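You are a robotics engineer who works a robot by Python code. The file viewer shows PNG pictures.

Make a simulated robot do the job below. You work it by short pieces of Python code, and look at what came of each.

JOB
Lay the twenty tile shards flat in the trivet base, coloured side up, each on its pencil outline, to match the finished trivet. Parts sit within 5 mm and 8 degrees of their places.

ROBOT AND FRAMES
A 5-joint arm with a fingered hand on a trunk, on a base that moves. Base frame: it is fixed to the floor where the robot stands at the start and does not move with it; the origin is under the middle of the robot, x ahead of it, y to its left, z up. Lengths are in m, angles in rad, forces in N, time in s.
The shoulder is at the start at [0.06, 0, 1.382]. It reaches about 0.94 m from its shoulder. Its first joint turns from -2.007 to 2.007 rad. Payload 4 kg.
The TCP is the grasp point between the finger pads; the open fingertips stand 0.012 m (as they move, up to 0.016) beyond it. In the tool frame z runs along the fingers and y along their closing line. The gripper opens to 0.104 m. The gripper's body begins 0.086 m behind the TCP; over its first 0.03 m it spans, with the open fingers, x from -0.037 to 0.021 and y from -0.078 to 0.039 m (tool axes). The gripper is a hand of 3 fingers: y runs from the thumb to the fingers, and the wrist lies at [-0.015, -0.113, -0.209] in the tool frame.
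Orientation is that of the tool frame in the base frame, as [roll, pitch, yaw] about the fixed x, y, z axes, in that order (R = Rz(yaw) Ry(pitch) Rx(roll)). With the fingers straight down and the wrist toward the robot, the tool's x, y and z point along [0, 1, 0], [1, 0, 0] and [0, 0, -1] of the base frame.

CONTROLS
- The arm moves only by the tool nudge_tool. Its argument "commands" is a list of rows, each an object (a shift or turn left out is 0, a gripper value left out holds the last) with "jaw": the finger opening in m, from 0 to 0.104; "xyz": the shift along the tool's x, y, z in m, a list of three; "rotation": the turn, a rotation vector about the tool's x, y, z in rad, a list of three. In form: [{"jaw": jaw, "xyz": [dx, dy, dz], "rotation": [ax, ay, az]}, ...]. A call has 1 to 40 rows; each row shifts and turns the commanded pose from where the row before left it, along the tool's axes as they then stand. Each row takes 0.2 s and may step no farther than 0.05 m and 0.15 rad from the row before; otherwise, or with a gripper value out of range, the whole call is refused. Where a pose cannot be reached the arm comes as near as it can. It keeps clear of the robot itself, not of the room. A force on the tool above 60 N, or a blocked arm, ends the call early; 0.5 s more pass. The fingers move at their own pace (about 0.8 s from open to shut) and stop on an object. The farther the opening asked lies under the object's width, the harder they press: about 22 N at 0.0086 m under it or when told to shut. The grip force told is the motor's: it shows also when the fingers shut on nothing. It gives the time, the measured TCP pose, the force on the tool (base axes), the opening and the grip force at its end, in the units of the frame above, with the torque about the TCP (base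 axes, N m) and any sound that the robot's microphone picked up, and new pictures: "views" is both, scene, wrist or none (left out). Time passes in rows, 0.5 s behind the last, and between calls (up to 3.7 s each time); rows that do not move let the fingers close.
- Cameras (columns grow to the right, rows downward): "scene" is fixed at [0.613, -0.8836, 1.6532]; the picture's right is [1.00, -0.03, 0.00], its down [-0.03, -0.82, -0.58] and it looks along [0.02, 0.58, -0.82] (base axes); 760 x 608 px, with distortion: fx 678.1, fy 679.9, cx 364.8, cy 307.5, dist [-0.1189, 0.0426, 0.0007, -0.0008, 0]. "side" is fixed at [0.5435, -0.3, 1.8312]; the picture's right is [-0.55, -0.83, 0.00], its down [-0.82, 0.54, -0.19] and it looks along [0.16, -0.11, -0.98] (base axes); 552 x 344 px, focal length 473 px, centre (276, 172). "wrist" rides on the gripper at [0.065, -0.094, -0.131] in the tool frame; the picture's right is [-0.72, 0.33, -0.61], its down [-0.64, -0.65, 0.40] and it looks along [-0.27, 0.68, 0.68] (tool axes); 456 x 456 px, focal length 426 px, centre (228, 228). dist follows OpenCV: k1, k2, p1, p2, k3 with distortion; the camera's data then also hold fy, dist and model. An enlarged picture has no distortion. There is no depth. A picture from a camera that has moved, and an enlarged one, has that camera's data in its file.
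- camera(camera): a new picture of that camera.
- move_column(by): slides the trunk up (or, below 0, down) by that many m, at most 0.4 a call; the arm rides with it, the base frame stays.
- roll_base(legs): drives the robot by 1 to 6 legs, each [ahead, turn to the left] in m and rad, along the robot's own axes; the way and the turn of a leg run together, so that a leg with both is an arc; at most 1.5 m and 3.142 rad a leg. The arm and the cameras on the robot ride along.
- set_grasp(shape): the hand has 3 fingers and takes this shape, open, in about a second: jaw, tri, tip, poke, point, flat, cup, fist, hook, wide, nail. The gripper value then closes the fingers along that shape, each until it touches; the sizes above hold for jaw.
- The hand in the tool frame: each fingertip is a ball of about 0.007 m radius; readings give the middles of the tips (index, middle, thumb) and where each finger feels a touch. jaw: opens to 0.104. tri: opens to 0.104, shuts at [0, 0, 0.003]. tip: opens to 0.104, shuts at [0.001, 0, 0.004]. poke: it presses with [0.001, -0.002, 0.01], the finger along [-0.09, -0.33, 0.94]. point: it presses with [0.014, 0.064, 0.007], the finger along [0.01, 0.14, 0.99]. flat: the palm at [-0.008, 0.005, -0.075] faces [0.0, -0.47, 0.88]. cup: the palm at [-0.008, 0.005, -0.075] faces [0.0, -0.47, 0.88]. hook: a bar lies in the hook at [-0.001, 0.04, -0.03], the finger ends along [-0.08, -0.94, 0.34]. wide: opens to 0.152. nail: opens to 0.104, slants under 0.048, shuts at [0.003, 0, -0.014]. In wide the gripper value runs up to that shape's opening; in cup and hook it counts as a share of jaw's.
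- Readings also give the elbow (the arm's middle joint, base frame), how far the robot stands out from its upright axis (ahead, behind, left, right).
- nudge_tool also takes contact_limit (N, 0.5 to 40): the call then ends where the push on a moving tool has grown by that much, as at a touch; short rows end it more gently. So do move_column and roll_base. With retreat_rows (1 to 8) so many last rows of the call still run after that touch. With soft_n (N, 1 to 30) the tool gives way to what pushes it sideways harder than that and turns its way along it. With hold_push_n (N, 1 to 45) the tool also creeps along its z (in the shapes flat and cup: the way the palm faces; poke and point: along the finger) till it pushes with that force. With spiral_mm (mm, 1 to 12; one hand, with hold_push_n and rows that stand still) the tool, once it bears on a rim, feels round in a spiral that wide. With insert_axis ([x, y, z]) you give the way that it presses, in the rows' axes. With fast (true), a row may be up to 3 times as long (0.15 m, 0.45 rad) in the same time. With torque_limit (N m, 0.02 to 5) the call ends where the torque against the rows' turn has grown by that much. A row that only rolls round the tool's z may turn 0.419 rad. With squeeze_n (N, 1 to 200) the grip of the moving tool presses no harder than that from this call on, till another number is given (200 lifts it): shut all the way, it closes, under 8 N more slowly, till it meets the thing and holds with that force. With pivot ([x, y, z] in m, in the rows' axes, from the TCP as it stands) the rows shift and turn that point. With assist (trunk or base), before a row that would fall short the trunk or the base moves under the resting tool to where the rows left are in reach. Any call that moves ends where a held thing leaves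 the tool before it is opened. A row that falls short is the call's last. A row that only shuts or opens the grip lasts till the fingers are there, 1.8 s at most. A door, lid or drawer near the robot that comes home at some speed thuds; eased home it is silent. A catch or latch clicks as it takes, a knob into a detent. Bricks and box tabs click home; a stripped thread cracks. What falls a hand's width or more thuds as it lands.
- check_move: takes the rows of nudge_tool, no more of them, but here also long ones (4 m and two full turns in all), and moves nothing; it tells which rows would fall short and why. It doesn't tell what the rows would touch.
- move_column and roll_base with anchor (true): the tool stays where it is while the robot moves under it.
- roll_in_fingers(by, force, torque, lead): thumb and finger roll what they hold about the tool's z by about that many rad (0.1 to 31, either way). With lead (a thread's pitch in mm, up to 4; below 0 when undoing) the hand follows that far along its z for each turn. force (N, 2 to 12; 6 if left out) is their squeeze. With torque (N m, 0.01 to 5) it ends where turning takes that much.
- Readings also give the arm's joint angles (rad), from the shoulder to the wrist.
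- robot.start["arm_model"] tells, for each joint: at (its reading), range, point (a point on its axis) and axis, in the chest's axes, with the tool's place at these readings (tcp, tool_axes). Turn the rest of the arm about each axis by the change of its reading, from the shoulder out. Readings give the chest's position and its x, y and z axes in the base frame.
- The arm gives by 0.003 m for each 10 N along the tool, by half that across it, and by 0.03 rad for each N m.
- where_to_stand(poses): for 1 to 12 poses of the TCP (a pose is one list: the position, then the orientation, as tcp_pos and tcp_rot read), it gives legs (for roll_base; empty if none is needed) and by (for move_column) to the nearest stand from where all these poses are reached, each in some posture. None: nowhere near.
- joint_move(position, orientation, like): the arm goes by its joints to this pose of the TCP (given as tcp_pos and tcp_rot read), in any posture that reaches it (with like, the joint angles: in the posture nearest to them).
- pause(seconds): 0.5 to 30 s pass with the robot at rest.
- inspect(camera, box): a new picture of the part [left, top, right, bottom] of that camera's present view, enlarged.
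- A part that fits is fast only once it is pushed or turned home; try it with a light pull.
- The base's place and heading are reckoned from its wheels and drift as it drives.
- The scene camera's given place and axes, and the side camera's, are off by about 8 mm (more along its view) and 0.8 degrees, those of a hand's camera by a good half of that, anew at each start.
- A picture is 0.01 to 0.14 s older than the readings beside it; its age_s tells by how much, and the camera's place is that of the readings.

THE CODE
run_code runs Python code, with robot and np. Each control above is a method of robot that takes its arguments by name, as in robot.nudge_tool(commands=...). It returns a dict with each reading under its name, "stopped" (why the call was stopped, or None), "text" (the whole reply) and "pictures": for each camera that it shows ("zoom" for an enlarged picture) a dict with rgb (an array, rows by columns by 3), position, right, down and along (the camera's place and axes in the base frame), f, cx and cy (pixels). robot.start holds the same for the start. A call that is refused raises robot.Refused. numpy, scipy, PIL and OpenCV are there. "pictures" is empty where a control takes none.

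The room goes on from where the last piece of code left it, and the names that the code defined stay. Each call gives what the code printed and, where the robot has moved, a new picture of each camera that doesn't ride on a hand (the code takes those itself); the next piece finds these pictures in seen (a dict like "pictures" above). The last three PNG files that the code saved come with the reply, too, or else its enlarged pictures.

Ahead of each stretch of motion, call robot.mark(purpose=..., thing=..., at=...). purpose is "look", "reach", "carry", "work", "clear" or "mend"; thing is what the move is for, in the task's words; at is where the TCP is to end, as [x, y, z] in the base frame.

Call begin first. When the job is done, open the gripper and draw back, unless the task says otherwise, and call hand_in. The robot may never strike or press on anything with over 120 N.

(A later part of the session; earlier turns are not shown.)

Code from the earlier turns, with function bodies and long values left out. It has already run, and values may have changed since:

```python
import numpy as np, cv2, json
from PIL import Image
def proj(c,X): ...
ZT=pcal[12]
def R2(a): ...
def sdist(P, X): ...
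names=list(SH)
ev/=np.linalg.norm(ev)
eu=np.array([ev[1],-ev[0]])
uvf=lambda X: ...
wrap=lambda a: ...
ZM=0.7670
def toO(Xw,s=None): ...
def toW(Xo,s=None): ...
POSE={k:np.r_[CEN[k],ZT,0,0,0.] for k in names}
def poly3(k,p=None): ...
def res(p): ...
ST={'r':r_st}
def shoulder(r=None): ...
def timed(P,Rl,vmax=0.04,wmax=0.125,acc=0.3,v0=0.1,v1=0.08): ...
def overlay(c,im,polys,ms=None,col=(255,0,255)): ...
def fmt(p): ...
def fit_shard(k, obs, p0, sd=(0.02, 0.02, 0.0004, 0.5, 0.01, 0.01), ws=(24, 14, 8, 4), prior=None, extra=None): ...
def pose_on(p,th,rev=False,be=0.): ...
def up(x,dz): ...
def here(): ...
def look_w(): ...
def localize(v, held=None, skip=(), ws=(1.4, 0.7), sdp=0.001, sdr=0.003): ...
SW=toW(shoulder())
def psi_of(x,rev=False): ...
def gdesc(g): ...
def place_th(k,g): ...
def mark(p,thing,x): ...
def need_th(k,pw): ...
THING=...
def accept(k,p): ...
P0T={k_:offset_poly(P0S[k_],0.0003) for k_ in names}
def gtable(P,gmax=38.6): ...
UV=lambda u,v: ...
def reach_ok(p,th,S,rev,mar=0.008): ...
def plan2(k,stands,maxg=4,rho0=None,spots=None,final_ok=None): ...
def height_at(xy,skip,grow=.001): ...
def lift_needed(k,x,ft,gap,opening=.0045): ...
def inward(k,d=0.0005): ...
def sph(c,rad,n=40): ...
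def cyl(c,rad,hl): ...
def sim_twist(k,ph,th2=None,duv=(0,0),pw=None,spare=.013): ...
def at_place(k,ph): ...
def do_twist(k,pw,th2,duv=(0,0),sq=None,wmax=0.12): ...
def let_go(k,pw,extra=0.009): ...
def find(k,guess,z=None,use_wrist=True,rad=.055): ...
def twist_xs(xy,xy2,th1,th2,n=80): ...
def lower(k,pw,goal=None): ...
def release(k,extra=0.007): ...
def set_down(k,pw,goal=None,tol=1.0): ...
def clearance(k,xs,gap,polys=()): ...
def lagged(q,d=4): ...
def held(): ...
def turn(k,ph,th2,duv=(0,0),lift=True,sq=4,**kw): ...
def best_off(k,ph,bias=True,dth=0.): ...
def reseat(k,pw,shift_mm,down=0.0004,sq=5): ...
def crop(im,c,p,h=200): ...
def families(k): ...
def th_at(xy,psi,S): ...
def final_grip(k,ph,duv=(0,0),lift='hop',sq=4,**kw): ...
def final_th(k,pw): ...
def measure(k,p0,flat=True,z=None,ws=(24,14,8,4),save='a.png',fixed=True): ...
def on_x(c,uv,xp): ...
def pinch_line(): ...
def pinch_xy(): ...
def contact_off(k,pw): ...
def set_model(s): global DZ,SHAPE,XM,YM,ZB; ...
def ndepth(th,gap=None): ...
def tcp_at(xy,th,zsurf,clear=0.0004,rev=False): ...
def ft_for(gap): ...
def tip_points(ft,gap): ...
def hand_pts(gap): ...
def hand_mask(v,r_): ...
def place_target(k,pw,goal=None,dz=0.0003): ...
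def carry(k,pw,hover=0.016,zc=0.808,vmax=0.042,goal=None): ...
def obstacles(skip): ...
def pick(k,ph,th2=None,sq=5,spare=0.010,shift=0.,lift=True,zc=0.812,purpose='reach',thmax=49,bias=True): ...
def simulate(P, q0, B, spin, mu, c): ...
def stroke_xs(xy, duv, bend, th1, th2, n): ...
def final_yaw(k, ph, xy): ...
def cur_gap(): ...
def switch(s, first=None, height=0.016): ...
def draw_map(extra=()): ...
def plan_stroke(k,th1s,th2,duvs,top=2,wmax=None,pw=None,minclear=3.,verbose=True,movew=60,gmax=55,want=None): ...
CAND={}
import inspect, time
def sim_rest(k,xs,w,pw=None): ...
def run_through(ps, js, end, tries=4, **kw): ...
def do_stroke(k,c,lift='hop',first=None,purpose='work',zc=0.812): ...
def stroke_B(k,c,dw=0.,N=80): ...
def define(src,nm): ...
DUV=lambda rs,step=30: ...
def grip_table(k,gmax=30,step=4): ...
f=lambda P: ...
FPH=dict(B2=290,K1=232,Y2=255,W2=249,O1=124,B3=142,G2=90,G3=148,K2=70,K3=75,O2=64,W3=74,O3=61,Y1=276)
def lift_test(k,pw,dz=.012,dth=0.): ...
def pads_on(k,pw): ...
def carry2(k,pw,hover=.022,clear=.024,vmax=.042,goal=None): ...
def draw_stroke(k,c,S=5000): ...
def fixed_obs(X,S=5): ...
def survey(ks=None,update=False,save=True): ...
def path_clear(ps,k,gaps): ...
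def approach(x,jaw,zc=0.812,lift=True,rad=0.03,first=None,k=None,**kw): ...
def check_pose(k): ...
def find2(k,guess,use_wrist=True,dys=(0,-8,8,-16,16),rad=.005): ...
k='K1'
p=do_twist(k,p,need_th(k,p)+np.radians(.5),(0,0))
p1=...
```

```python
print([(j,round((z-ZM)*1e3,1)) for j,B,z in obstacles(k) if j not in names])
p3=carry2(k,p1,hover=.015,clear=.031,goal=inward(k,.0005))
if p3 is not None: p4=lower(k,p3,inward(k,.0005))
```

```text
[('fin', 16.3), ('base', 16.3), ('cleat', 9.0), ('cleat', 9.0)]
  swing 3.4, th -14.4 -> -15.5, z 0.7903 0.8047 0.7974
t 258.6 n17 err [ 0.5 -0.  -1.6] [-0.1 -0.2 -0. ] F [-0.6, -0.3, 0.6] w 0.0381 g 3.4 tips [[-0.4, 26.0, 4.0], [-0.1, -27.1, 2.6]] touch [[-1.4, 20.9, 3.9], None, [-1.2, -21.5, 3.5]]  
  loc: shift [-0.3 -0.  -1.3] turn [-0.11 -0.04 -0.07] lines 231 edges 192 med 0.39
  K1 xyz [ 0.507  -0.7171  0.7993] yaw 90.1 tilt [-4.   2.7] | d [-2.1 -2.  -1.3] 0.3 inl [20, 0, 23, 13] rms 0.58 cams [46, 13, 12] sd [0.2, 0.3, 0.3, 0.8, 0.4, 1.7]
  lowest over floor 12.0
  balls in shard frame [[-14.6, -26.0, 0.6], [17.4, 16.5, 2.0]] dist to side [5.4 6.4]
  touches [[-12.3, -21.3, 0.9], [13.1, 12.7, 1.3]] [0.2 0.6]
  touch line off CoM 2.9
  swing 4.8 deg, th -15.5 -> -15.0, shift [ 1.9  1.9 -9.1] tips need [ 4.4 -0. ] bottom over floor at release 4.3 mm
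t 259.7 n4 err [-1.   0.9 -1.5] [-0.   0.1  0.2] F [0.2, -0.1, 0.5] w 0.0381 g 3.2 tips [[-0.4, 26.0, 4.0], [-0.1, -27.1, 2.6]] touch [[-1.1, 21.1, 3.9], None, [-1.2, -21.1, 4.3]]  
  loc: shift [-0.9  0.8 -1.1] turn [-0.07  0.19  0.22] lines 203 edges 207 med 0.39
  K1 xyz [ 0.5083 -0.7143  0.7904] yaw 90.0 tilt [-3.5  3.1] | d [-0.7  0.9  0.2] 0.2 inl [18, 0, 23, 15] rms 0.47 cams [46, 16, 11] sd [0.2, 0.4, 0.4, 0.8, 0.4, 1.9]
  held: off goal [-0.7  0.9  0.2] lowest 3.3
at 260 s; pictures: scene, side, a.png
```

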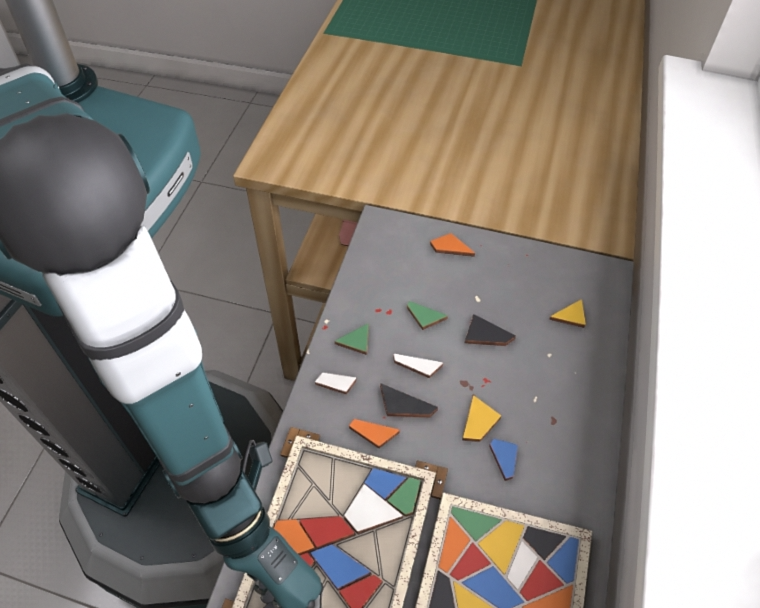

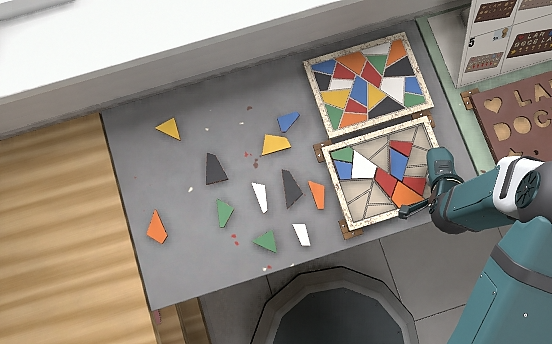

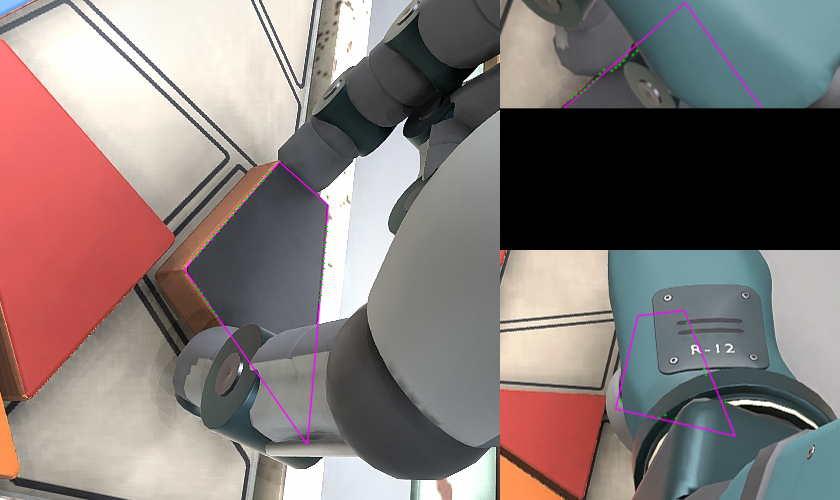

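```python
p4=lower(k,p4,inward(k,.0003))
p=release(k)
if p is not None: accept(k,p)
```

```text
swing 4.7 deg, th -15.0 -> -14.9, shift [ 0.7 -1.1 -0.1] tips need [ 4.4 -0. ] bottom over floor at release 4.4 mm
t 260.1 n1 err [-0.8  0.9 -1.3] [-0.1 -0.1 -0.1] F [-0.1, -0.4, -0.1] w 0.0381 g 3.1 tips [[-0.4, 26.0, 4.0], [-0.1, -27.1, 2.6]] touch [[-0.7, 21.7, 4.1], None, [-1.4, -22.0, 4.2]]  
  loc: shift [-0.5  1.1 -1.1] turn [-0.15 -0.14 -0.07] lines 213 edges 205 med 0.37
  K1 xyz [ 0.5094 -0.7151  0.7903] yaw 89.5 tilt [-3.5  2.8] | d [ 0.4  0.3 -0. ] -0.3 inl [17, 0, 24, 14] rms 0.38 cams [47, 14, 12] sd [0.2, 0.4, 0.4, 0.8, 0.4, 1.9]
  held: off goal [ 0.4  0.3 -0.3] lowest 3.1
t 261.2 n1 err [-0.8  0.8 -1.1] [-0.1 -0.1 -0.1] F [0.2, 0.0, -0.3] w 0.0473 g 0.1 tips [[-0.3, 30.2, 3.9], [0.2, -31.7, 2.6]]   {'mean force': [0.15, 0.07, -0.31]}
  loc: shift [-0.5  1.  -0.9] turn [-0.18 -0.16 -0.06] lines 202 edges 204 med 0.39
  K1 xyz [ 0.5095 -0.7147  0.7856] yaw 90.3 tilt [ 0.2 -0.9] | d [0.5 0.8 0. ] 0.5 inl [23, 8, 24, 23] rms 0.56 cams [60, 12, 13] sd [0.1, 0.1, 0.2, 0.5, 0.3, 0.5]
  released: off [0.5 0.8 0. ] 0.5 deg
  loc: shift [-0.5  1.  -0.9] turn [-0.16 -0.17 -0.05] lines 202 edges 204 med 0.41
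  K1 xyz [ 0.5094 -0.7148  0.7856] yaw 90.3 tilt [ 0.  -0.1] | d [-0.1 -0.1  0. ] -0.0 inl [23, 8, 22, 24] rms 0.63 cams [59, 12, 16] sd [0.1, 0.1, 0.1, 0.5, 0.2, 0.2]
K1 placed, off [0.4 0.8] mm 0.5 deg 9
at 261 s; pictures: scene, side, a.png
```

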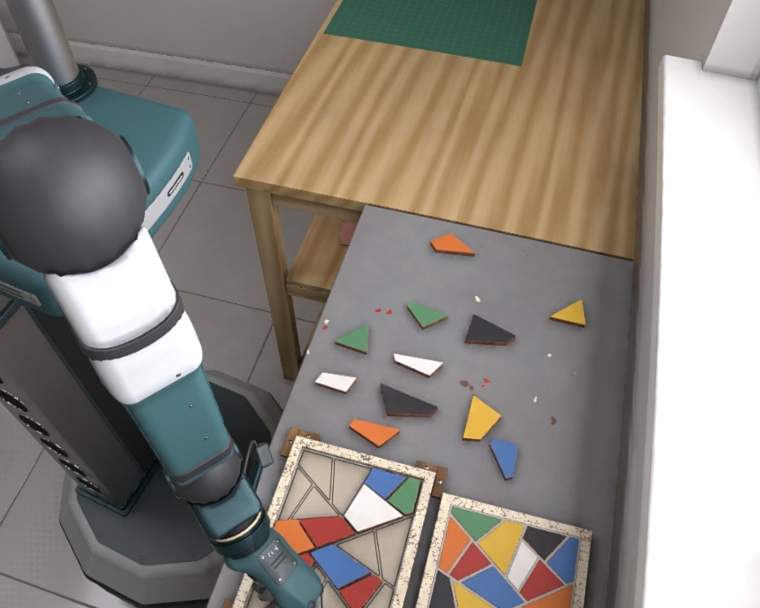

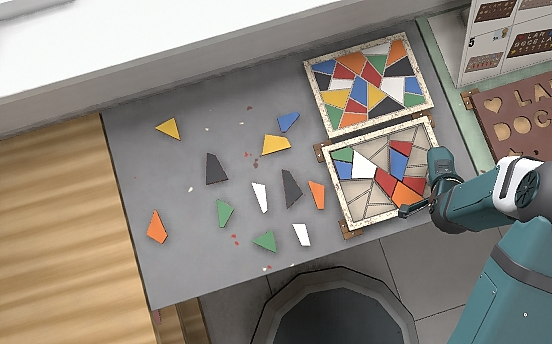

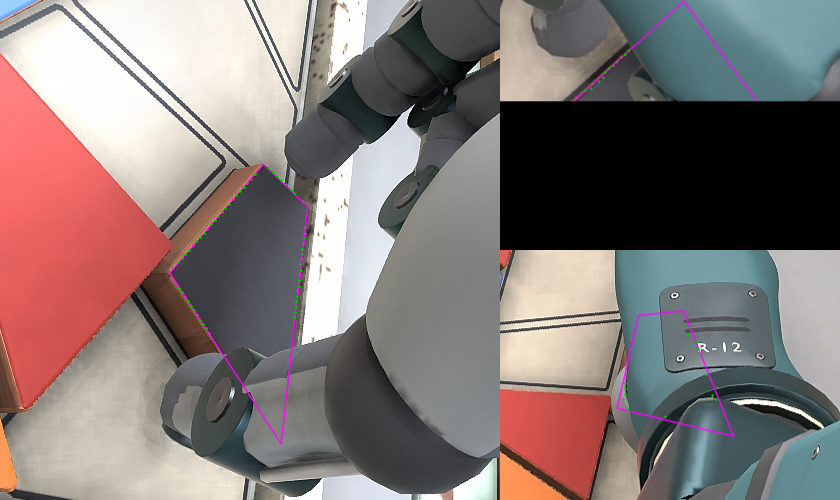

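```python
from contextlib import contextmanager
@contextmanager
def suppose(**ps):
    keep={a:POSE[a].copy() for a in ps}
    try:
        for a,b in ps.items(): POSE[a]=b
        yield
    finally:
        for a,b in keep.items(): POSE[a]=b
def ideal(k,pw,ph=None): 
    return np.degrees(wrap(final_yaw(k,ph or FPH[k],pw[:2])[0]))
def show(k,cs):
    for c in cs: q=c['poses'][-1]; print('     ->',np.round(uvf(q[None,:2])[0],3),'yaw %.0f ideal %.0f'%(np.degrees(q[3]),ideal(k,q)))
t0=time.time()
CAND['G3']=plan_stroke('G3',[-47,-40,-32,-25,-18],47,DUV((.04,.06,.08),20),top=4,movew=30,gmax=62); show('G3',CAND['G3'])
CAND['G2']=plan_stroke('G2',[-47,-40,-32,-25,-18],47,DUV((.02,.04,.06,.08),20),top=4,movew=30,gmax=70); show('G2',CAND['G2'])
CAND['W2']=plan_stroke('W2',[50,46,40],-47,[(0,0)]+DUV((.02,.04,.06),30),top=4,movew=30,gmax=75); show('W2',CAND['W2'])
print(time.time()-t0)
```

```text
G3 th -18>47 duv (-46, 39) off -0 w 46 e(1, 0) g 43 hand -69 rot [-80. -76. -84. -80. -84.] mar 5.6 spread 1.9 ('mPIP-W2', 5.0)
  G3 th -25>47 duv (-75, 27) off -0 w 46 e(1, 0) g 39 hand -72 rot [-75. -72. -77. -77. -81.] mar 5.5 spread 2.7 ('index-G2', 4.8)
  G3 th -18>47 duv (-75, 27) off 2 w 49 e(1, 0) g 43 hand -64 rot [-74. -72. -76. -75. -78.] mar 4.1 spread 1.6 ('index-G2', 7.5)
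  G3 th -18>47 duv (-75, 27) off -0 w 46 e(1, 0) g 43 hand -64 rot [-74. -72. -76. -75. -78.] mar 6.6 spread 1.6 ('index-G2', 7.9)
   blocked {'index-G2': 2, 'shard-G2': 5}
     -> [0.239 0.103] yaw -80 ideal -160
     -> [0.208 0.095] yaw -75 ideal -155
     -> [0.211 0.09 ] yaw -74 ideal -155
     -> [0.211 0.092] yaw -74 ideal -155
   blocked {'shard-W2': 66, 'index-W2': 2, 'index-K2': 2}
  W2 th 50>-47 duv (-40, 0) off 10 w 31 e(2, 3) g 55 hand 103 rot [-0.  0. -0.  0. -0.] mar 8.3 spread 0.9 ('iDIP-G2', 3.7)
   blocked {'shard-K3': 68, 'thumb-K3': 1}
     -> [0.302 0.171] yaw -0 ideal 123
119.55616426467896
at 261 s; pictures: none, as the robot has not moved
```

```python
from scipy import ndimage
def dist_field(k):
    us=np.arange(-.05,.65,.001); vs=np.arange(-.06,.52,.001); m=np.zeros((len(vs),len(us)),np.uint8)
    for j,B,z in obstacles(k): cv2.fillPoly(m,[np.round((uvf(B)-[us[0],vs[0]])*1e3*16).astype(np.int32)],1,shift=4)
    m[:,us<0]=1; m[vs>.4765]=1
    D=ndimage.distance_transform_edt(1-m)*1e-3
    def f(Q):
        sh=Q.shape[:-1]; a=(uvf(Q.reshape(-1,2))-[us[0],vs[0]])*1e3; return ndimage.map_coordinates(D,[a[:,1],a[:,0]],order=1,mode='nearest').reshape(sh)
    return f
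src=inspect.getsource(plan_stroke)
src=src.replace("    for i,c in enumerate(cand):\n        c['rot']","""    df=dist_field(k); E=np.vstack([a+(b-a)*np.linspace(0,1,7)[:-1,None] for a,b in zip(P,np.roll(P,-1,0))]); q=res_[0,::5]; cs_,sn_=np.cos(q[...,2:]),np.sin(q[...,2:])
    Q=np.stack([cs_*E[:,0]-sn_*E[:,1]+q[...,:1]/1e3,sn_*E[:,0]+cs_*E[:,1]+q[...,1:2]/1e3],-1)+pw[:2]
    quick=np.minimum(df(Q).min((0,2)),df(B[::3]/1e3+pw[:2]).min((0,2))-.0085)*1e3; vmin=uvf(Q.reshape(-1,2))[:,1].reshape(Q.shape[:-1]).min((0,2))
    for i,c in enumerate(cand):
        c['rot']""")
src=src.replace("        c['poses']=[","        c['score']-=1000*(quick[i]<minclear-.5 or vmin[i]<.008)+max(0,8-quick[i])*.7+(0 if prefer is None else prefer(np.r_[pw[:2]+res_[0,-1,i,:2]/1e3,ZT,res_[0,-1,i,2],0,0]))\n        c['poses']=[").replace("want=None):","want=None,prefer=None):").replace("res_[0,::7,i]","res_[0,::7,i]")
define(src,'plan_stroke')
t0=time.time()
with suppose(G3=CAND['G3'][3]['poses'][-1]):
    CAND['W2']=plan_stroke('W2',[50,46,40],-47,[(0,0)]+DUV((.015,.03,.05),30),top=4,movew=30,gmax=75); show('W2',CAND['W2'])
    CAND['W2b']=plan_stroke('W2',[20,14,8],-47,DUV((.03,.05,.07),30),top=3,movew=30,gmax=75); show('W2',CAND['W2b'])
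CAND['G2']=plan_stroke('G2',[-47,-40,-32,-25,-18],47,[(0,0)]+DUV((.02,.04,.06),30),top=4,movew=30,gmax=70); show('G2',CAND['G2'])
print(time.time()-t0)
```

```text
W2 th 50>-47 duv (-30, 0) off 20 w 18 e(2, 3) g 60 hand 102 rot [ 0.  0. -0.  0. -1.] mar 11.2 spread 1.1 ('mPIP-K3', 7.3)
  W2 th 46>-47 duv (-30, 0) off 20 w 18 e(2, 3) g 62 hand 100 rot [ 0.  0. -0.  0. -1.] mar 10.2 spread 1.1 ('iDIP-G2', 9.5)
  W2 th 40>-47 duv (-30, 0) off 20 w 18 e(2, 3) g 67 hand 97 rot [ 0.  0. -0.  0. -1.] mar 8.3 spread 1.1 ('iDIP-G2', 9.4)
  W2 th 50>-47 duv (-50, 0) off 20 w 18 e(2, 3) g 60 hand 104 rot [ 0.  0.  0.  0. -0.] mar 11.6 spread 1.1 ('iDIP-G2', 3.0)
   blocked {'shard-K3': 1, 'iDIP-G2': 19}
     -> [0.301 0.17 ] yaw 0 ideal 123
     -> [0.301 0.17 ] yaw 0 ideal 123
     -> [0.301 0.17 ] yaw 0 ideal 123
     -> [0.301 0.17 ] yaw 0 ideal 123
  W2 th 8>-47 duv (0, -50) off -2 w 67 e(2, 0) g 29 hand 63 rot [68. 64. 72. 68. 89.] mar 0.0 spread 6.1 ('thumb-W3', 4.0)
  W2 th 14>-47 duv (-25, -43) off -8 w 62 e(2, 0) g 32 hand 74 rot [58. 53. 69. 70. 77.] mar 0.0 spread 5.6 ('index-G2', 5.7)
  W2 th 8>-47 duv (-15, -26) off -2 w 67 e(2, 0) g 29 hand 64 rot [61. 49. 66. 61. 71.] mar 0.0 spread 5.8 ('iDIP-G2', 4.9)
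   blocked {'thumb-K3': 2}
     -> [0.297 0.117] yaw 68 ideal 126
     -> [0.279 0.116] yaw 58 ideal 128
     -> [0.284 0.14 ] yaw 61 ideal 126
  G2 th -18>47 duv (30, 52) off 12 w 24 e(3, 1) g 41 hand -77 rot [-81. -78. -89. -88. -94.] mar 15.2 spread 1.4 ('index-K2', 3.6)
  G2 th -18>47 duv (30, 52) off 14 w 23 e(3, 1) g 42 hand -77 rot [-80. -78. -90. -89. -95.] mar 13.1 spread 1.8 ('index-K2', 5.7)
  G2 th -25>47 duv (30, 52) off 12 w 24 e(3, 1) g 30 hand -85 rot [-79. -76. -89. -90. -95.] mar 13.8 spread 1.6 ('index-K2', 4.2)
  G2 th -18>47 duv (30, 52) off 16 w 22 e(3, 1) g 42 hand -77 rot [-80. -78. -91. -88. -96.] mar 10.7 spread 2.5 ('index-K2', 8.1)
   blocked {'shard-W2': 3, 'index-K2': 2}
     -> [0.245 0.197] yaw -81 ideal -119
     -> [0.246 0.194] yaw -80 ideal -119
     -> [0.247 0.197] yaw -79 ideal -119
     -> [0.247 0.192] yaw -80 ideal -119
43.03449320793152
at 261 s; pictures: none, as the robot has not moved
```

```python
def psi_table(xy):
    ST['gap']=.04; ths=np.radians(np.arange(-56,57,8)); p0=np.unwrap([psi_of(tcp_at(xy,t,ZM)) for t in ths])
    gr=np.array([wrap(psi_of(tcp_at(xy+d,0.,ZM))-psi_of(tcp_at(xy-d,0.,ZM)))/.06 for d in(np.array([.03,0]),np.array([0,.03]))])
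    return lambda m,th:np.interp(th,ths,p0)+m@gr/1e3
def gen_paths(Z,pf,N=48):
    # Z: x0,y0,x1,y1 (mm from the shard), bend, th1, th2, ball distance
    t=np.linspace(0,1,N)[:,None]; b=np.where(abs(Z[:,4])<1e-3,1e-3,Z[:,4]); z=(np.exp(1j*b*t)-1)/(np.exp(1j*b)-1)*((Z[:,2]-Z[:,0])+1j*(Z[:,3]-Z[:,1]))+Z[:,0]+1j*Z[:,1]
    m=np.stack([z.real,z.imag],-1); th=Z[:,5]+(Z[:,6]-Z[:,5])*t; ps=pf(m,th); d=np.stack([np.cos(ps),np.sin(ps)],-1)*Z[:,7,None]/2
    return np.stack([m+d,m-d],2),m,th,ps
PSETS=((.1,26,(0,0)),(.05,30,(1,-1)),(.08,19,(-1,1)),(.5,30,(-1,-1)),(.4,19,(1,1)))
def cem_stroke(k,want,th1=(-47,47),th2=(-47,47),pw=None,n=1500,iters=7,prefer=None,seed=0,dist=(22,85),thw=None,init=None,minclear=4.):
    rng=np.random.default_rng(seed); pw=POSE[k] if pw is None else pw; P=P0T[k]*1e3; pf=psi_table(pw[:2]); df=dist_field(k); Pw=P@R2(pw[3]).T
    E=np.vstack([a+(b-a)*np.linspace(0,1,7)[:-1,None] for a,b in zip(P,np.roll(P,-1,0))]); sg=np.sign(want)
    lo=np.array([-35,-35,-90,-90,-3.,np.radians(th1[0]),np.radians(th2[0]),dist[0]]); hi=np.array([35,35,90,90,3.,np.radians(th1[1]),np.radians(th2[1]),dist[1]])
    def pre(Z):
        B,m,th,ps=gen_paths(Z,pf,16); d0=sdist(Pw,B[0].reshape(-1,2)).reshape(-1,2)-7.3
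        side=np.stack([np.sin(ps),-np.cos(ps)],-1)*(np.sin(th)*13)[...,None]; out=(B-m[:,:,None]); out=out/np.linalg.norm(out,axis=-1,keepdims=True)
        cl=np.minimum(df(B/1e3+pw[:2]).min((0,2))*1e3-8.5,np.where(abs(th)[...,None]>.5,df((B+side[:,:,None]+out*4)/1e3+pw[:2])*1e3-7,99).min((0,2)))
        return d0,cl
    def ev(Z,sets):
        B,m,th,ps=gen_paths(Z,pf); Sp=np.tile(5*abs(Z[:,6]-Z[:,5])/48,(48,1)); d0,cl=pre(Z); R_=[]
        for mu,c,sh in sets: R_.append(simulate(P,np.tile([sh[0]*.9,sh[1]*.9,pw[3]],(len(Z),1)),B,Sp,mu,c)[0])
        R_=np.array(R_); rot=np.degrees(R_[:,-1,:,2]-pw[3]); q=R_[:,::6]; cs_,sn_=np.cos(q[...,2:]),np.sin(q[...,2:])
        Q=np.stack([cs_*E[:,0]-sn_*E[:,1]+q[...,:1],sn_*E[:,0]+cs_*E[:,1]+q[...,1:2]],-1)/1e3+pw[:2]
        c2=np.minimum(df(Q).min((0,1,3))*1e3,uvf(Q.reshape(-1,2))[:,1].reshape(Q.shape[:-1]).min((0,1,3))*1e3-10); cl=np.minimum(cl,c2)
        spread=np.linalg.norm(R_[:,-1,:,:2]-R_[0,-1,:,:2],axis=-1).max(0); L=np.linalg.norm(np.diff(m,axis=0),axis=-1).sum(0)
        fin=np.c_[pw[:2]+R_[0,-1,:,:2]/1e3,R_[0,-1,:,2]]
        w_=want if prefer is None else prefer(fin)[0]
        sc=-abs(rot.mean(0)-w_)-np.ptp(rot,axis=0)*.8-spread*1.2-L*.04-np.maximum(0,minclear-cl)*15-np.maximum(0,9-cl)*.6-np.maximum(0,3-d0.min(1))*20+(0 if prefer is None else prefer(fin)[1])
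        return sc,rot,spread,cl,R_
    Z=rng.uniform(lo,hi,(n*40,8)); d0,cl=pre(Z); Z=Z[(d0.min(1)>3)&(d0.min(1)<9)&(cl>minclear-1)][:n*4]
    if init is not None: Z=np.vstack([init,Z])
    sc=ev(Z,PSETS[:1])[0]; Z=Z[np.argsort(-sc)[:n//3]]; sc=ev(Z,PSETS)[0]; o=np.argsort(-sc)[:40]; Z,sc=Z[o],sc[o]
    for it in range(iters):
        s=np.array([4,4,8,8,.35,.12,.12,5])*.75**it; Y=np.clip(Z[rng.integers(0,len(Z),n//2)]+rng.normal(size=(n//2,8))*s,lo,hi); d0,cl=pre(Y); Y=Y[(d0.min(1)>2.8)&(cl>minclear-1)]
        Z=np.vstack([Z,Y]); sc=np.r_[sc,ev(Y,PSETS)[0]]; o=np.argsort(-sc)[:30]; Z,sc=Z[o],sc[o]
    sc,rot,spread,cl,R_=ev(Z,PSETS); out=[]
    for i,z in enumerate(Z):
        d=(z[2:4]-z[:2])/1e3; c=dict(z=z,th1=np.degrees(z[5]),th2=np.degrees(z[6]),duv=(d@eu,d@ev_),bend=z[4],xy=pw[:2]+z[:2]/1e3,g=dict(w=z[7]/1e3-.0155),rot=rot[:,i],spread=spread[i],score=sc[i],free=True)
        c['poses']=[np.r_[pw[:2]+a[:2]/1e3,ZT,a[2],0,0] for a in R_[0,[0,7,14,20,27,34,40,47],i]]
        ST['gap']=c['g']['w']; xs,_=stroke_xs(c['xy'],c['duv'],c['bend'],z[5],z[6],12); c['cl']=clearance(k,xs,c['g']['w'],[poly3(k,a)[:,:2] for a in c['poses']])[0]
        if c['cl'][1]<minclear-1.5 or not all(reach_ok(a[:3],a[3],shoulder(),0,.003) for a in xs): continue
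        out.append(c); print(' ',k,'th %.0f>%.0f duv %s bend %.0f w %.0f rot'%(c['th1'],c['th2'],np.round(np.array(c['duv'])*1e3),np.degrees(z[4]),c['g']['w']*1e3),np.round(rot[:,i]),'spread %.1f score %.0f'%(spread[i],sc[i]),c['cl'],'end',np.round(uvf(c['poses'][-1][None,:2])[0],3))
        if len(out)>=2: break
    return out
ev_=ev
t0=time.time()
with suppose(G3=CAND['G3'][3]['poses'][-1]):
    CW2=[c for s in(0,1) for c in cem_stroke('W2',120,th1=(0,48),th2=(-47,0),seed=s)[:1]]
    Image.fromarray(np.hstack([draw_stroke('W2',c,4000) for c in CW2])).save('a.png')
print(time.time()-t0)
```

```text
W2 th 26>-44 duv [-4. 90.] bend -146 w 60 rot [109. 104. 117. 104. 121.] spread 12.8 score -43 ('iDIP-K2', 6.8) end [0.291 0.213]
  W2 th 27>-44 duv [-5. 90.] bend -152 w 58 rot [109. 105. 116. 104. 122.] spread 12.1 score -44 ('index-K2', 5.6) end [0.287 0.212]
  W2 th 24>-32 duv [-16.  71.] bend -163 w 55 rot [103. 100. 110. 100. 115.] spread 9.0 score -42 ('index-K2', 7.1) end [0.288 0.207]
  W2 th 24>-32 duv [-22.  69.] bend -162 w 58 rot [103. 100. 111. 100. 115.] spread 9.0 score -42 ('index-K2', 6.8) end [0.289 0.204]
34.55824065208435
at 261 s; pictures: a.png
```

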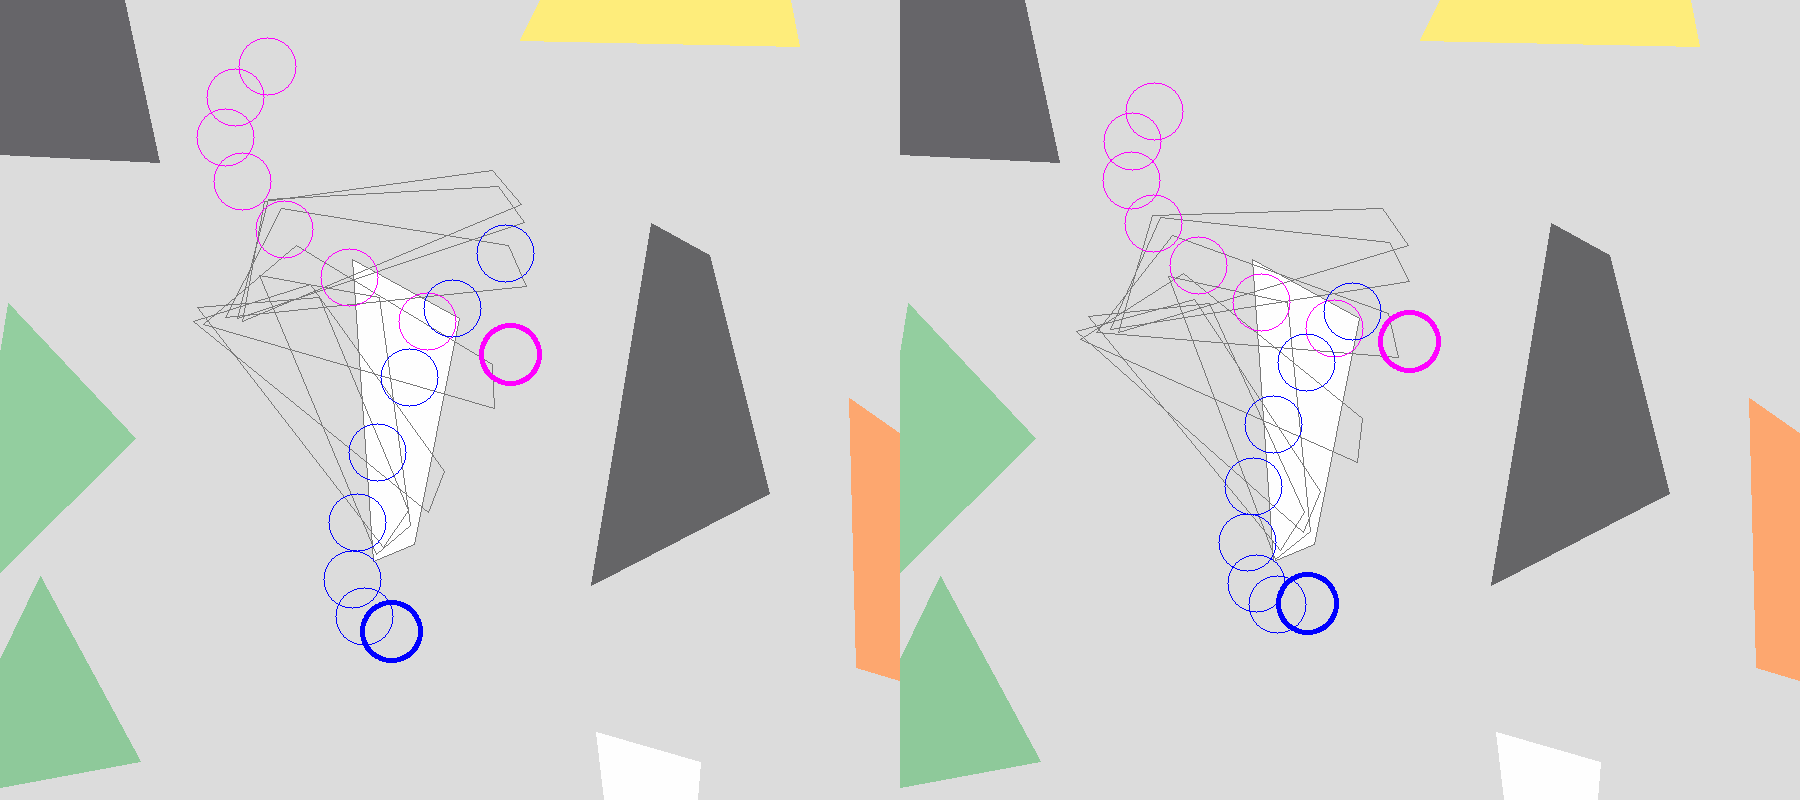

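```python
def pref_for(k,sg,goal_uv=None,wg=0.,short=0.):
    pw=POSE[k]; i0=ideal(k,pw); gr=np.array([(wrap(np.radians(ideal(k,np.r_[pw[:2]+d,0])-ideal(k,np.r_[pw[:2]-d,0]))))/.06 for d in(np.array([.03,0]),np.array([0,.03]))])
    w0=(i0-np.degrees(pw[3]))%360; w0=w0 if sg>0 else w0-360
    def f(fin): 
        return w0-sg*short+np.degrees((fin[:,:2]-pw[:2])@gr),(0 if goal_uv is None else -wg*np.linalg.norm(uvf(fin[:,:2])-goal_uv,axis=1)*1e3)
    return f
t0=time.time()
CG3=[c for s in(0,1,2) for c in cem_stroke('G3',-160,th1=(-47,0),th2=(0,47),seed=s,prefer=pref_for('G3',-1))[:1]]; show('G3',CG3)
CG2=[c for s in(0,1,2) for c in cem_stroke('G2',-113,th1=(-47,0),th2=(0,47),seed=s,prefer=pref_for('G2',-1))[:1]]; show('G2',CG2)
Image.fromarray(cv2.resize(np.vstack([np.hstack([draw_stroke(k_,c,3500) for c in (C_+C_+C_)[:3]]) for k_,C_ in(('G3',CG3),('G2',CG2))]),None,fx=.6,fy=.6,interpolation=cv2.INTER_AREA)).save('a.png')
print(time.time()-t0)
```

```text
G3 th -47>31 duv [-32. 112.] bend -72 w 35 rot [-107. -104. -111. -104. -113.] spread 2.2 score -72 ('shard-G2', 6.8) end [0.264 0.15 ]
  G3 th -47>31 duv [-23. 106.] bend -75 w 36 rot [-110. -105. -114. -105. -114.] spread 2.5 score -72 ('shard-W2', 5.2) end [0.266 0.148]
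  G3 th -14>47 duv [-77.  62.] bend -94 w 51 rot [-88. -88. -90. -89. -89.] spread 0.8 score -78 ('mPIP-W2', 3.2) end [0.239 0.13 ]
  G3 th -12>47 duv [-69.  63.] bend -95 w 50 rot [-89. -89. -91. -89. -89.] spread 1.0 score -78 ('mPIP-W2', 3.1) end [0.24 0.13]
  G3 th -35>47 duv [-64.  31.] bend -169 w 51 rot [-86. -83. -90. -87. -89.] spread 1.7 score -81 ('index-G2', 8.0) end [0.221 0.099]
  G3 th -36>47 duv [-61.  31.] bend -171 w 52 rot [-87. -84. -93. -88. -93.] spread 1.7 score -81 ('index-G2', 7.7) end [0.225 0.104]
     -> [0.264 0.15 ] yaw -107 ideal -165
     -> [0.239 0.13 ] yaw -88 ideal -161
     -> [0.221 0.099] yaw -86 ideal -157
  G2 th -46>18 duv [-79. -73.] bend -156 w 33 rot [-103. -100. -106. -100. -106.] spread 0.4 score -11 ('iDIP-mat', 10.0) end [0.133 0.123]
  G2 th -46>18 duv [-75. -77.] bend -163 w 32 rot [-103. -100. -106. -100. -106.] spread 0.4 score -11 ('iDIP-mat', 10.1) end [0.135 0.12 ]
  G2 th -47>17 duv [-76. -72.] bend -159 w 34 rot [-103.  -99. -105.  -99. -105.] spread 0.5 score -11 ('iDIP-mat', 9.7) end [0.133 0.118]
  G2 th -43>18 duv [-79. -72.] bend -157 w 32 rot [-102.  -99. -105.  -99. -105.] spread 0.4 score -11 ('iDIP-mat', 10.9) end [0.13 0.12]
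  G2 th -47>43 duv [ -28. -124.] bend -49 w 36 rot [-106. -103. -108. -102. -109.] spread 1.1 score -12 ('iDIP-mat', 9.7) end [0.185 0.067]
  G2 th -47>47 duv [ -18. -119.] bend -50 w 36 rot [-108. -105. -111. -104. -111.] spread 1.6 score -13 ('mPIP-G3', 5.9) end [0.195 0.071]
     -> [0.133 0.123] yaw -103 ideal -103
     -> [0.133 0.118] yaw -103 ideal -102
     -> [0.185 0.067] yaw -106 ideal -105
129.8997447490692
at 261 s; pictures: a.png
```

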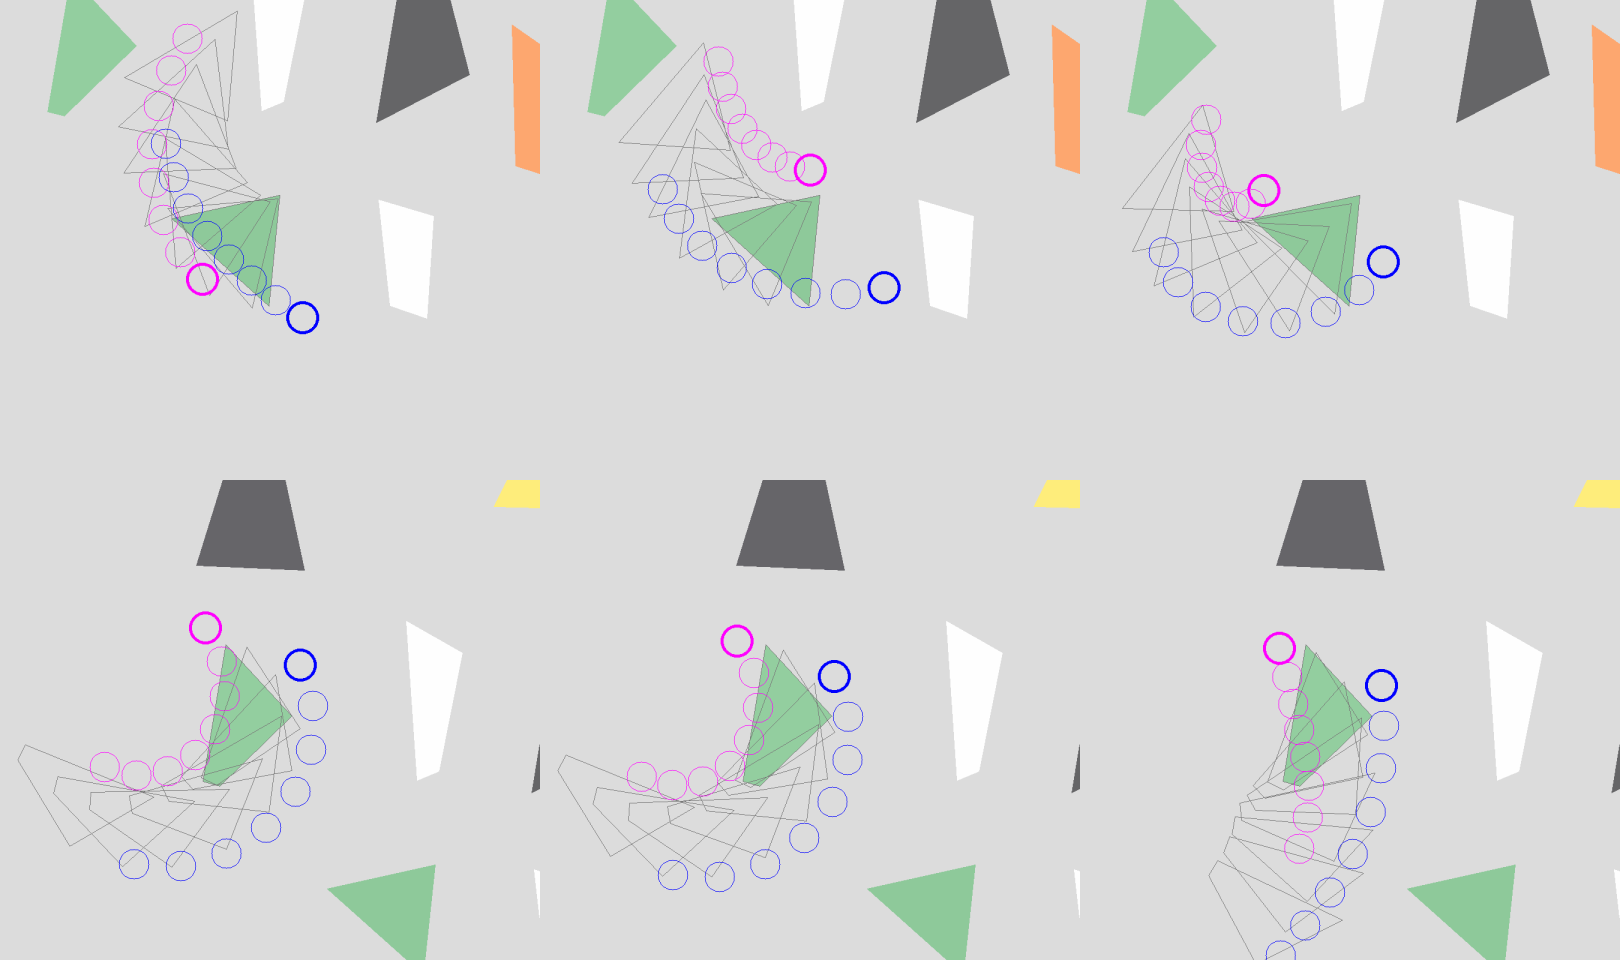

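```python
print(SW, uvf(toW(shoulder())[None,:2]))
@contextmanager
def at_stand(u,v,z=None):
    global shoulder
    keep=shoulder; z=keep()[2] if z is None else z; S=toO(np.r_[UV(u,v),ZM]); S[2]=z; shoulder=lambda *a:S
    try: yield
    finally: shoulder=keep
def grip_scan(k,phs):
    ST['comw']=1
    for ph in phs:
        g=best_off(k,ph,False)
        if g is not None: ST['gap']=g['w']; print('   ',k,ph,gdesc(g),'edges',g['edges'],'place th %.0f'%np.degrees(place_th(k,g)))
    ST['comw']=0
set_model('nail')
with at_stand(.74,-.26):
    grip_scan('Y1',range(272,283,2)); grip_scan('O3',range(57,66,2))
grip_scan('G2',range(86,95,2)); grip_scan('G3',range(144,153,2))
set_model('tip')
```

```text
[ 0.25241701 -0.33005148  1.21010821] [[ 0.39995469 -0.26148954]]
    Y1 272 g 29 com 0.1 mar 17.7 w 32.3 edges (0, 2) place th -20
    Y1 274 g 27 com 0.1 mar 16.8 w 32.2 edges (0, 2) place th -21
    Y1 276 g 24 com 0.1 mar 15.9 w 32.2 edges (0, 2) place th -23
    Y1 278 g 26 com 0.0 mar 14.9 w 32.3 edges (0, 2) place th -25
    Y1 280 g 29 com 0.0 mar 14.0 w 32.5 edges (0, 2) place th -27
    Y1 282 g 32 com 0.2 mar 12.7 w 32.9 edges (0, 2) place th -29
    O3 57 g 26 com 0.0 mar 12.7 w 34.6 edges (3, 2) place th 0
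    O3 59 g 24 com 0.0 mar 11.8 w 34.5 edges (3, 2) place th -1
    O3 61 g 21 com 0.0 mar 10.8 w 34.6 edges (3, 2) place th -2
    O3 63 g 24 com 0.0 mar 9.8 w 34.6 edges (3, 2) place th -4
    O3 65 g 27 com 0.1 mar 8.8 w 34.8 edges (3, 2) place th -5
    G2 86 g 32 com 1.5 mar 5.5 w 33.9 edges (3, 2) place th 27
    G2 88 g 29 com 1.5 mar 6.6 w 33.7 edges (3, 2) place th 24
    G2 90 g 26 com 0.9 mar 7.1 w 34.0 edges (3, 2) place th 22
    G2 92 g 29 com 0.1 mar 7.1 w 34.9 edges (3, 2) place th 21
    G2 94 g 32 com 0.2 mar 8.1 w 34.9 edges (3, 2) place th 19
    G3 144 g 33 com 0.1 mar 12.2 w 34.6 edges (2, 1) place th 15
    G3 146 g 30 com 0.1 mar 13.6 w 34.2 edges (2, 1) place th 13
    G3 148 g 28 com 0.0 mar 14.6 w 34.0 edges (2, 1) place th 12
    G3 150 g 29 com 0.0 mar 15.6 w 34.0 edges (2, 1) place th 10
    G3 152 g 32 com 0.0 mar 16.5 w 34.1 edges (2, 1) place th 9
at 261 s; pictures: none, as the robot has not moved
```

```python
t0=time.time()
CW2=[c for s in(0,1,2) for c in cem_stroke('W2',120,th1=(0,48),th2=(-47,0),seed=s,prefer=pref_for('W2',1,short=12),iters=9)[:1]]; show('W2',CW2)
def prefY(fin): return 115.,-.25*np.maximum(0,np.linalg.norm(uvf(fin[:,:2])-[.72,-.26],axis=1)-.76)*1e3-np.maximum(0,uvf(fin[:,:2])[:,1]-.40)*1e3
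CY1=[c for s in(0,1,2) for c in cem_stroke('Y1',115,th1=(0,48),th2=(-47,0),seed=s,prefer=prefY)[:1]]
Image.fromarray(cv2.resize(np.vstack([np.hstack([draw_stroke(k_,c,3000) for c in (C_+C_+C_)[:3]]) for k_,C_ in(('W2',CW2),('Y1',CY1))]),None,fx=.6,fy=.6,interpolation=cv2.INTER_AREA)).save('a.png')
print(time.time()-t0)
```

```text
W2 th 24>-35 duv [-18.  63.] bend -164 w 55 rot [102.  99. 111. 100. 115.] spread 8.7 score -33 ('index-K2', 5.9) end [0.288 0.203]
  W2 th 25>-35 duv [-19.  64.] bend -161 w 56 rot [103. 100. 112. 100. 116.] spread 8.4 score -33 ('index-K2', 5.9) end [0.287 0.202]
  W2 th 48>-38 duv [ 28. -78.] bend 130 w 33 rot [89. 86. 92. 87. 93.] spread 0.9 score -33 ('shard-K3', 3.5) end [0.332 0.114]
  W2 th 48>-40 duv [ 26. -78.] bend 129 w 33 rot [88. 87. 93. 88. 94.] spread 1.3 score -33 ('thumb-W3', 3.4) end [0.331 0.113]
  W2 th 46>-47 duv [ 2. 74.] bend -53 w 48 rot [106. 100. 120.  99. 118.] spread 9.0 score -32 ('mPIP-K3', 2.6) end [0.301 0.203]
  W2 th 46>-47 duv [ 2. 73.] bend -59 w 47 rot [106. 100. 119.  99. 117.] spread 8.7 score -32 ('mPIP-K3', 2.6) end [0.3   0.203]
     -> [0.288 0.203] yaw 102 ideal 124
     -> [0.332 0.114] yaw 89 ideal 121
     -> [0.301 0.203] yaw 106 ideal 123
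  Y1 th 28>-47 duv [144. -62.] bend 61 w 22 rot [75. 71. 80. 71. 81.] spread 0.7 score -55 ('thumb-K2', 6.7) end [0.264 0.344]
  Y1 th 26>-45 duv [146. -59.] bend 57 w 21 rot [77. 73. 84. 72. 85.] spread 1.3 score -55 ('thumb-K2', 8.5) end [0.264 0.349]
  Y1 th 48>-12 duv [-93. -19.] bend 166 w 37 rot [115. 111. 118. 112. 118.] spread 1.0 score -43 ('mPIP-mat', 10.6) end [0.078 0.343]
  Y1 th 48>-11 duv [-94. -21.] bend 169 w 39 rot [115. 112. 118. 112. 116.] spread 1.1 score -43 ('mPIP-mat', 10.6) end [0.077 0.343]
  Y1 th 23>-47 duv [140. -67.] bend 56 w 22 rot [75. 72. 81. 72. 83.] spread 0.9 score -55 ('thumb-K2', 7.9) end [0.264 0.344]
  Y1 th 20>-46 duv [138. -60.] bend 53 w 22 rot [74. 71. 81. 71. 80.] spread 0.7 score -55 ('iDIP-mat', 10.2) end [0.262 0.351]
176.38101768493652
at 261 s; pictures: a.png
```

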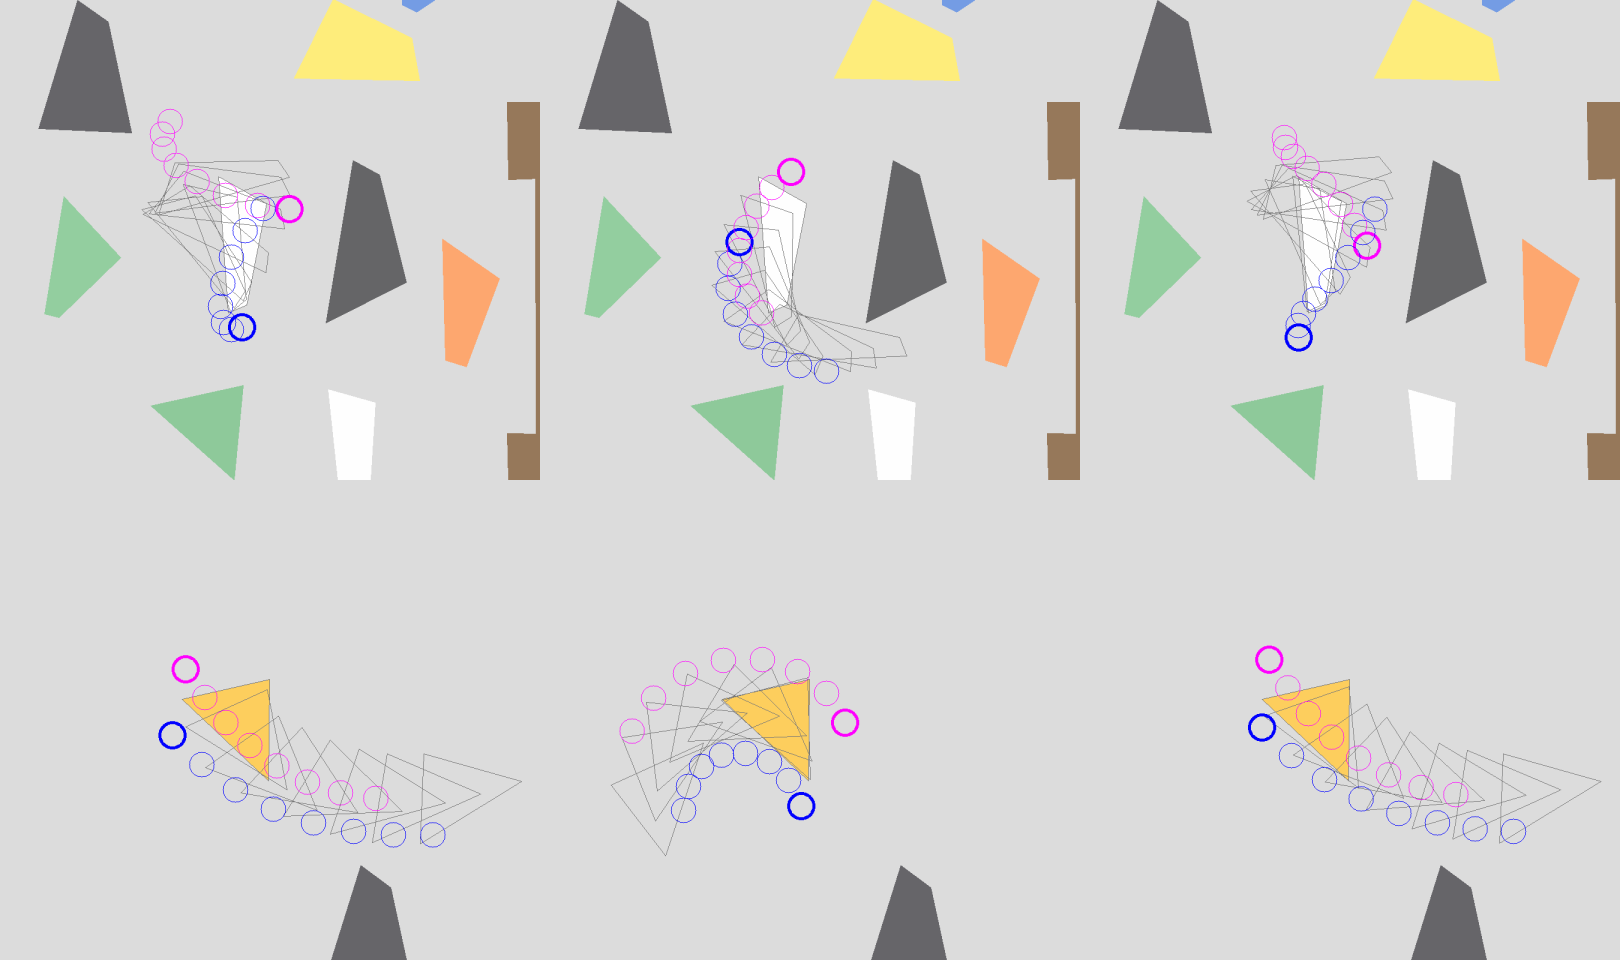

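```python
def do_free(k,c,lift='hop',first=None,zc=0.812,upto=1.0,purpose='work',vmax=.013):
    (check_pose(k) if ST.get('chk',1) else 0); w=c['g']['w']; ST['gap']=w; xs,pts=stroke_xs(c['xy'],c['duv'],c['bend'],np.radians(c['th1']),np.radians(c['th2']),101)
    x=up(xs[0],.0005); mark('reach',THING[k],x); r=approach(x,w+.0008,zc=zc+DZ,lift=lift,first=first,k=k)
    if r['stopped']: return None
    v=look_w(); localize(v,None,ws=(2.5,1.2,.8)); e=np.clip(v['e'][:3],-.0012,.0012)
    xs[:,:3]-=e*[.5,.5,.4]; h=here(); xs+=(h-xs[0])*np.clip(1-np.arange(101)/8,0,1)[:,None]; ST['xs']=xs; n=int(round(upto*100))+1; X=xs[:n]
    Rl=[pose_on(a[:3],a[3]) for a in X]; Rl[0]=ST['cmd'][1]; ps=timed(X[:,:3],Rl,vmax=vmax,wmax=.125)
    mark(purpose,THING[k],X[-1]); r=run_through(ps,None,end=X[-1],squeeze_n=2)
    if r['stopped']: return None
    t=np.linspace(0,1,len(c['poses'])); g=np.array([np.interp(upto,t,a) for a in np.array(c['poses']).T]); print('  expected',fmt(g))
    POSE[k]=find2(k,g); return POSE[k]
k='W2'; p=do_free('W2',CW2[0],lift=True,zc=.815); print(ideal(k,p))
```

```text
check W2 0.0 mm 0.0 deg [8, 50, 24, 66]
  way clear ('K3', np.float64(15.3))
t 264.6 n15 err [0.9 0.7 0.5] [-0.   0.1  0.2] F [0.7, 0.2, -0.2] w 0.0544 g 0.2 tips [[-0.8, 35.1, 3.6], [-1.4, -35.5, 2.4]]   
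  loc: shift [ 0.1 -0.3 -0.2] turn [-0.01  0.09  0.12] lines 0 edges 125 med 0.63
t 268.5 n17 err [-0.5  0.5  0.1] [ 0.1 -0.1  0. ] F [1.0, -0.6, -0.2] w 0.0559 g 0.0 tips [[-0.8, 35.1, 3.6], [0.1, -35.1, 2.6]]   
  expected xyz [ 0.7293 -0.3579  0.7758] yaw 102.4 tilt [0. 0.]
  loc: shift [-0.3  1.4 -0.2] turn [ 0.   -0.    0.01] lines 0 edges 61 med 0.39
 found W2 xyz [ 0.7305 -0.3647  0.7758] yaw 98.3 tilt [0. 0.] {'n': 16, 'inl': [0, 7, 4, 5], 'rms': 0.89, 'sd': [0.5, 1.1, 0.2, 1.6, 0.2, 0.2]}
123.16883873671733
at 268 s; pictures: scene, side, a.png
```

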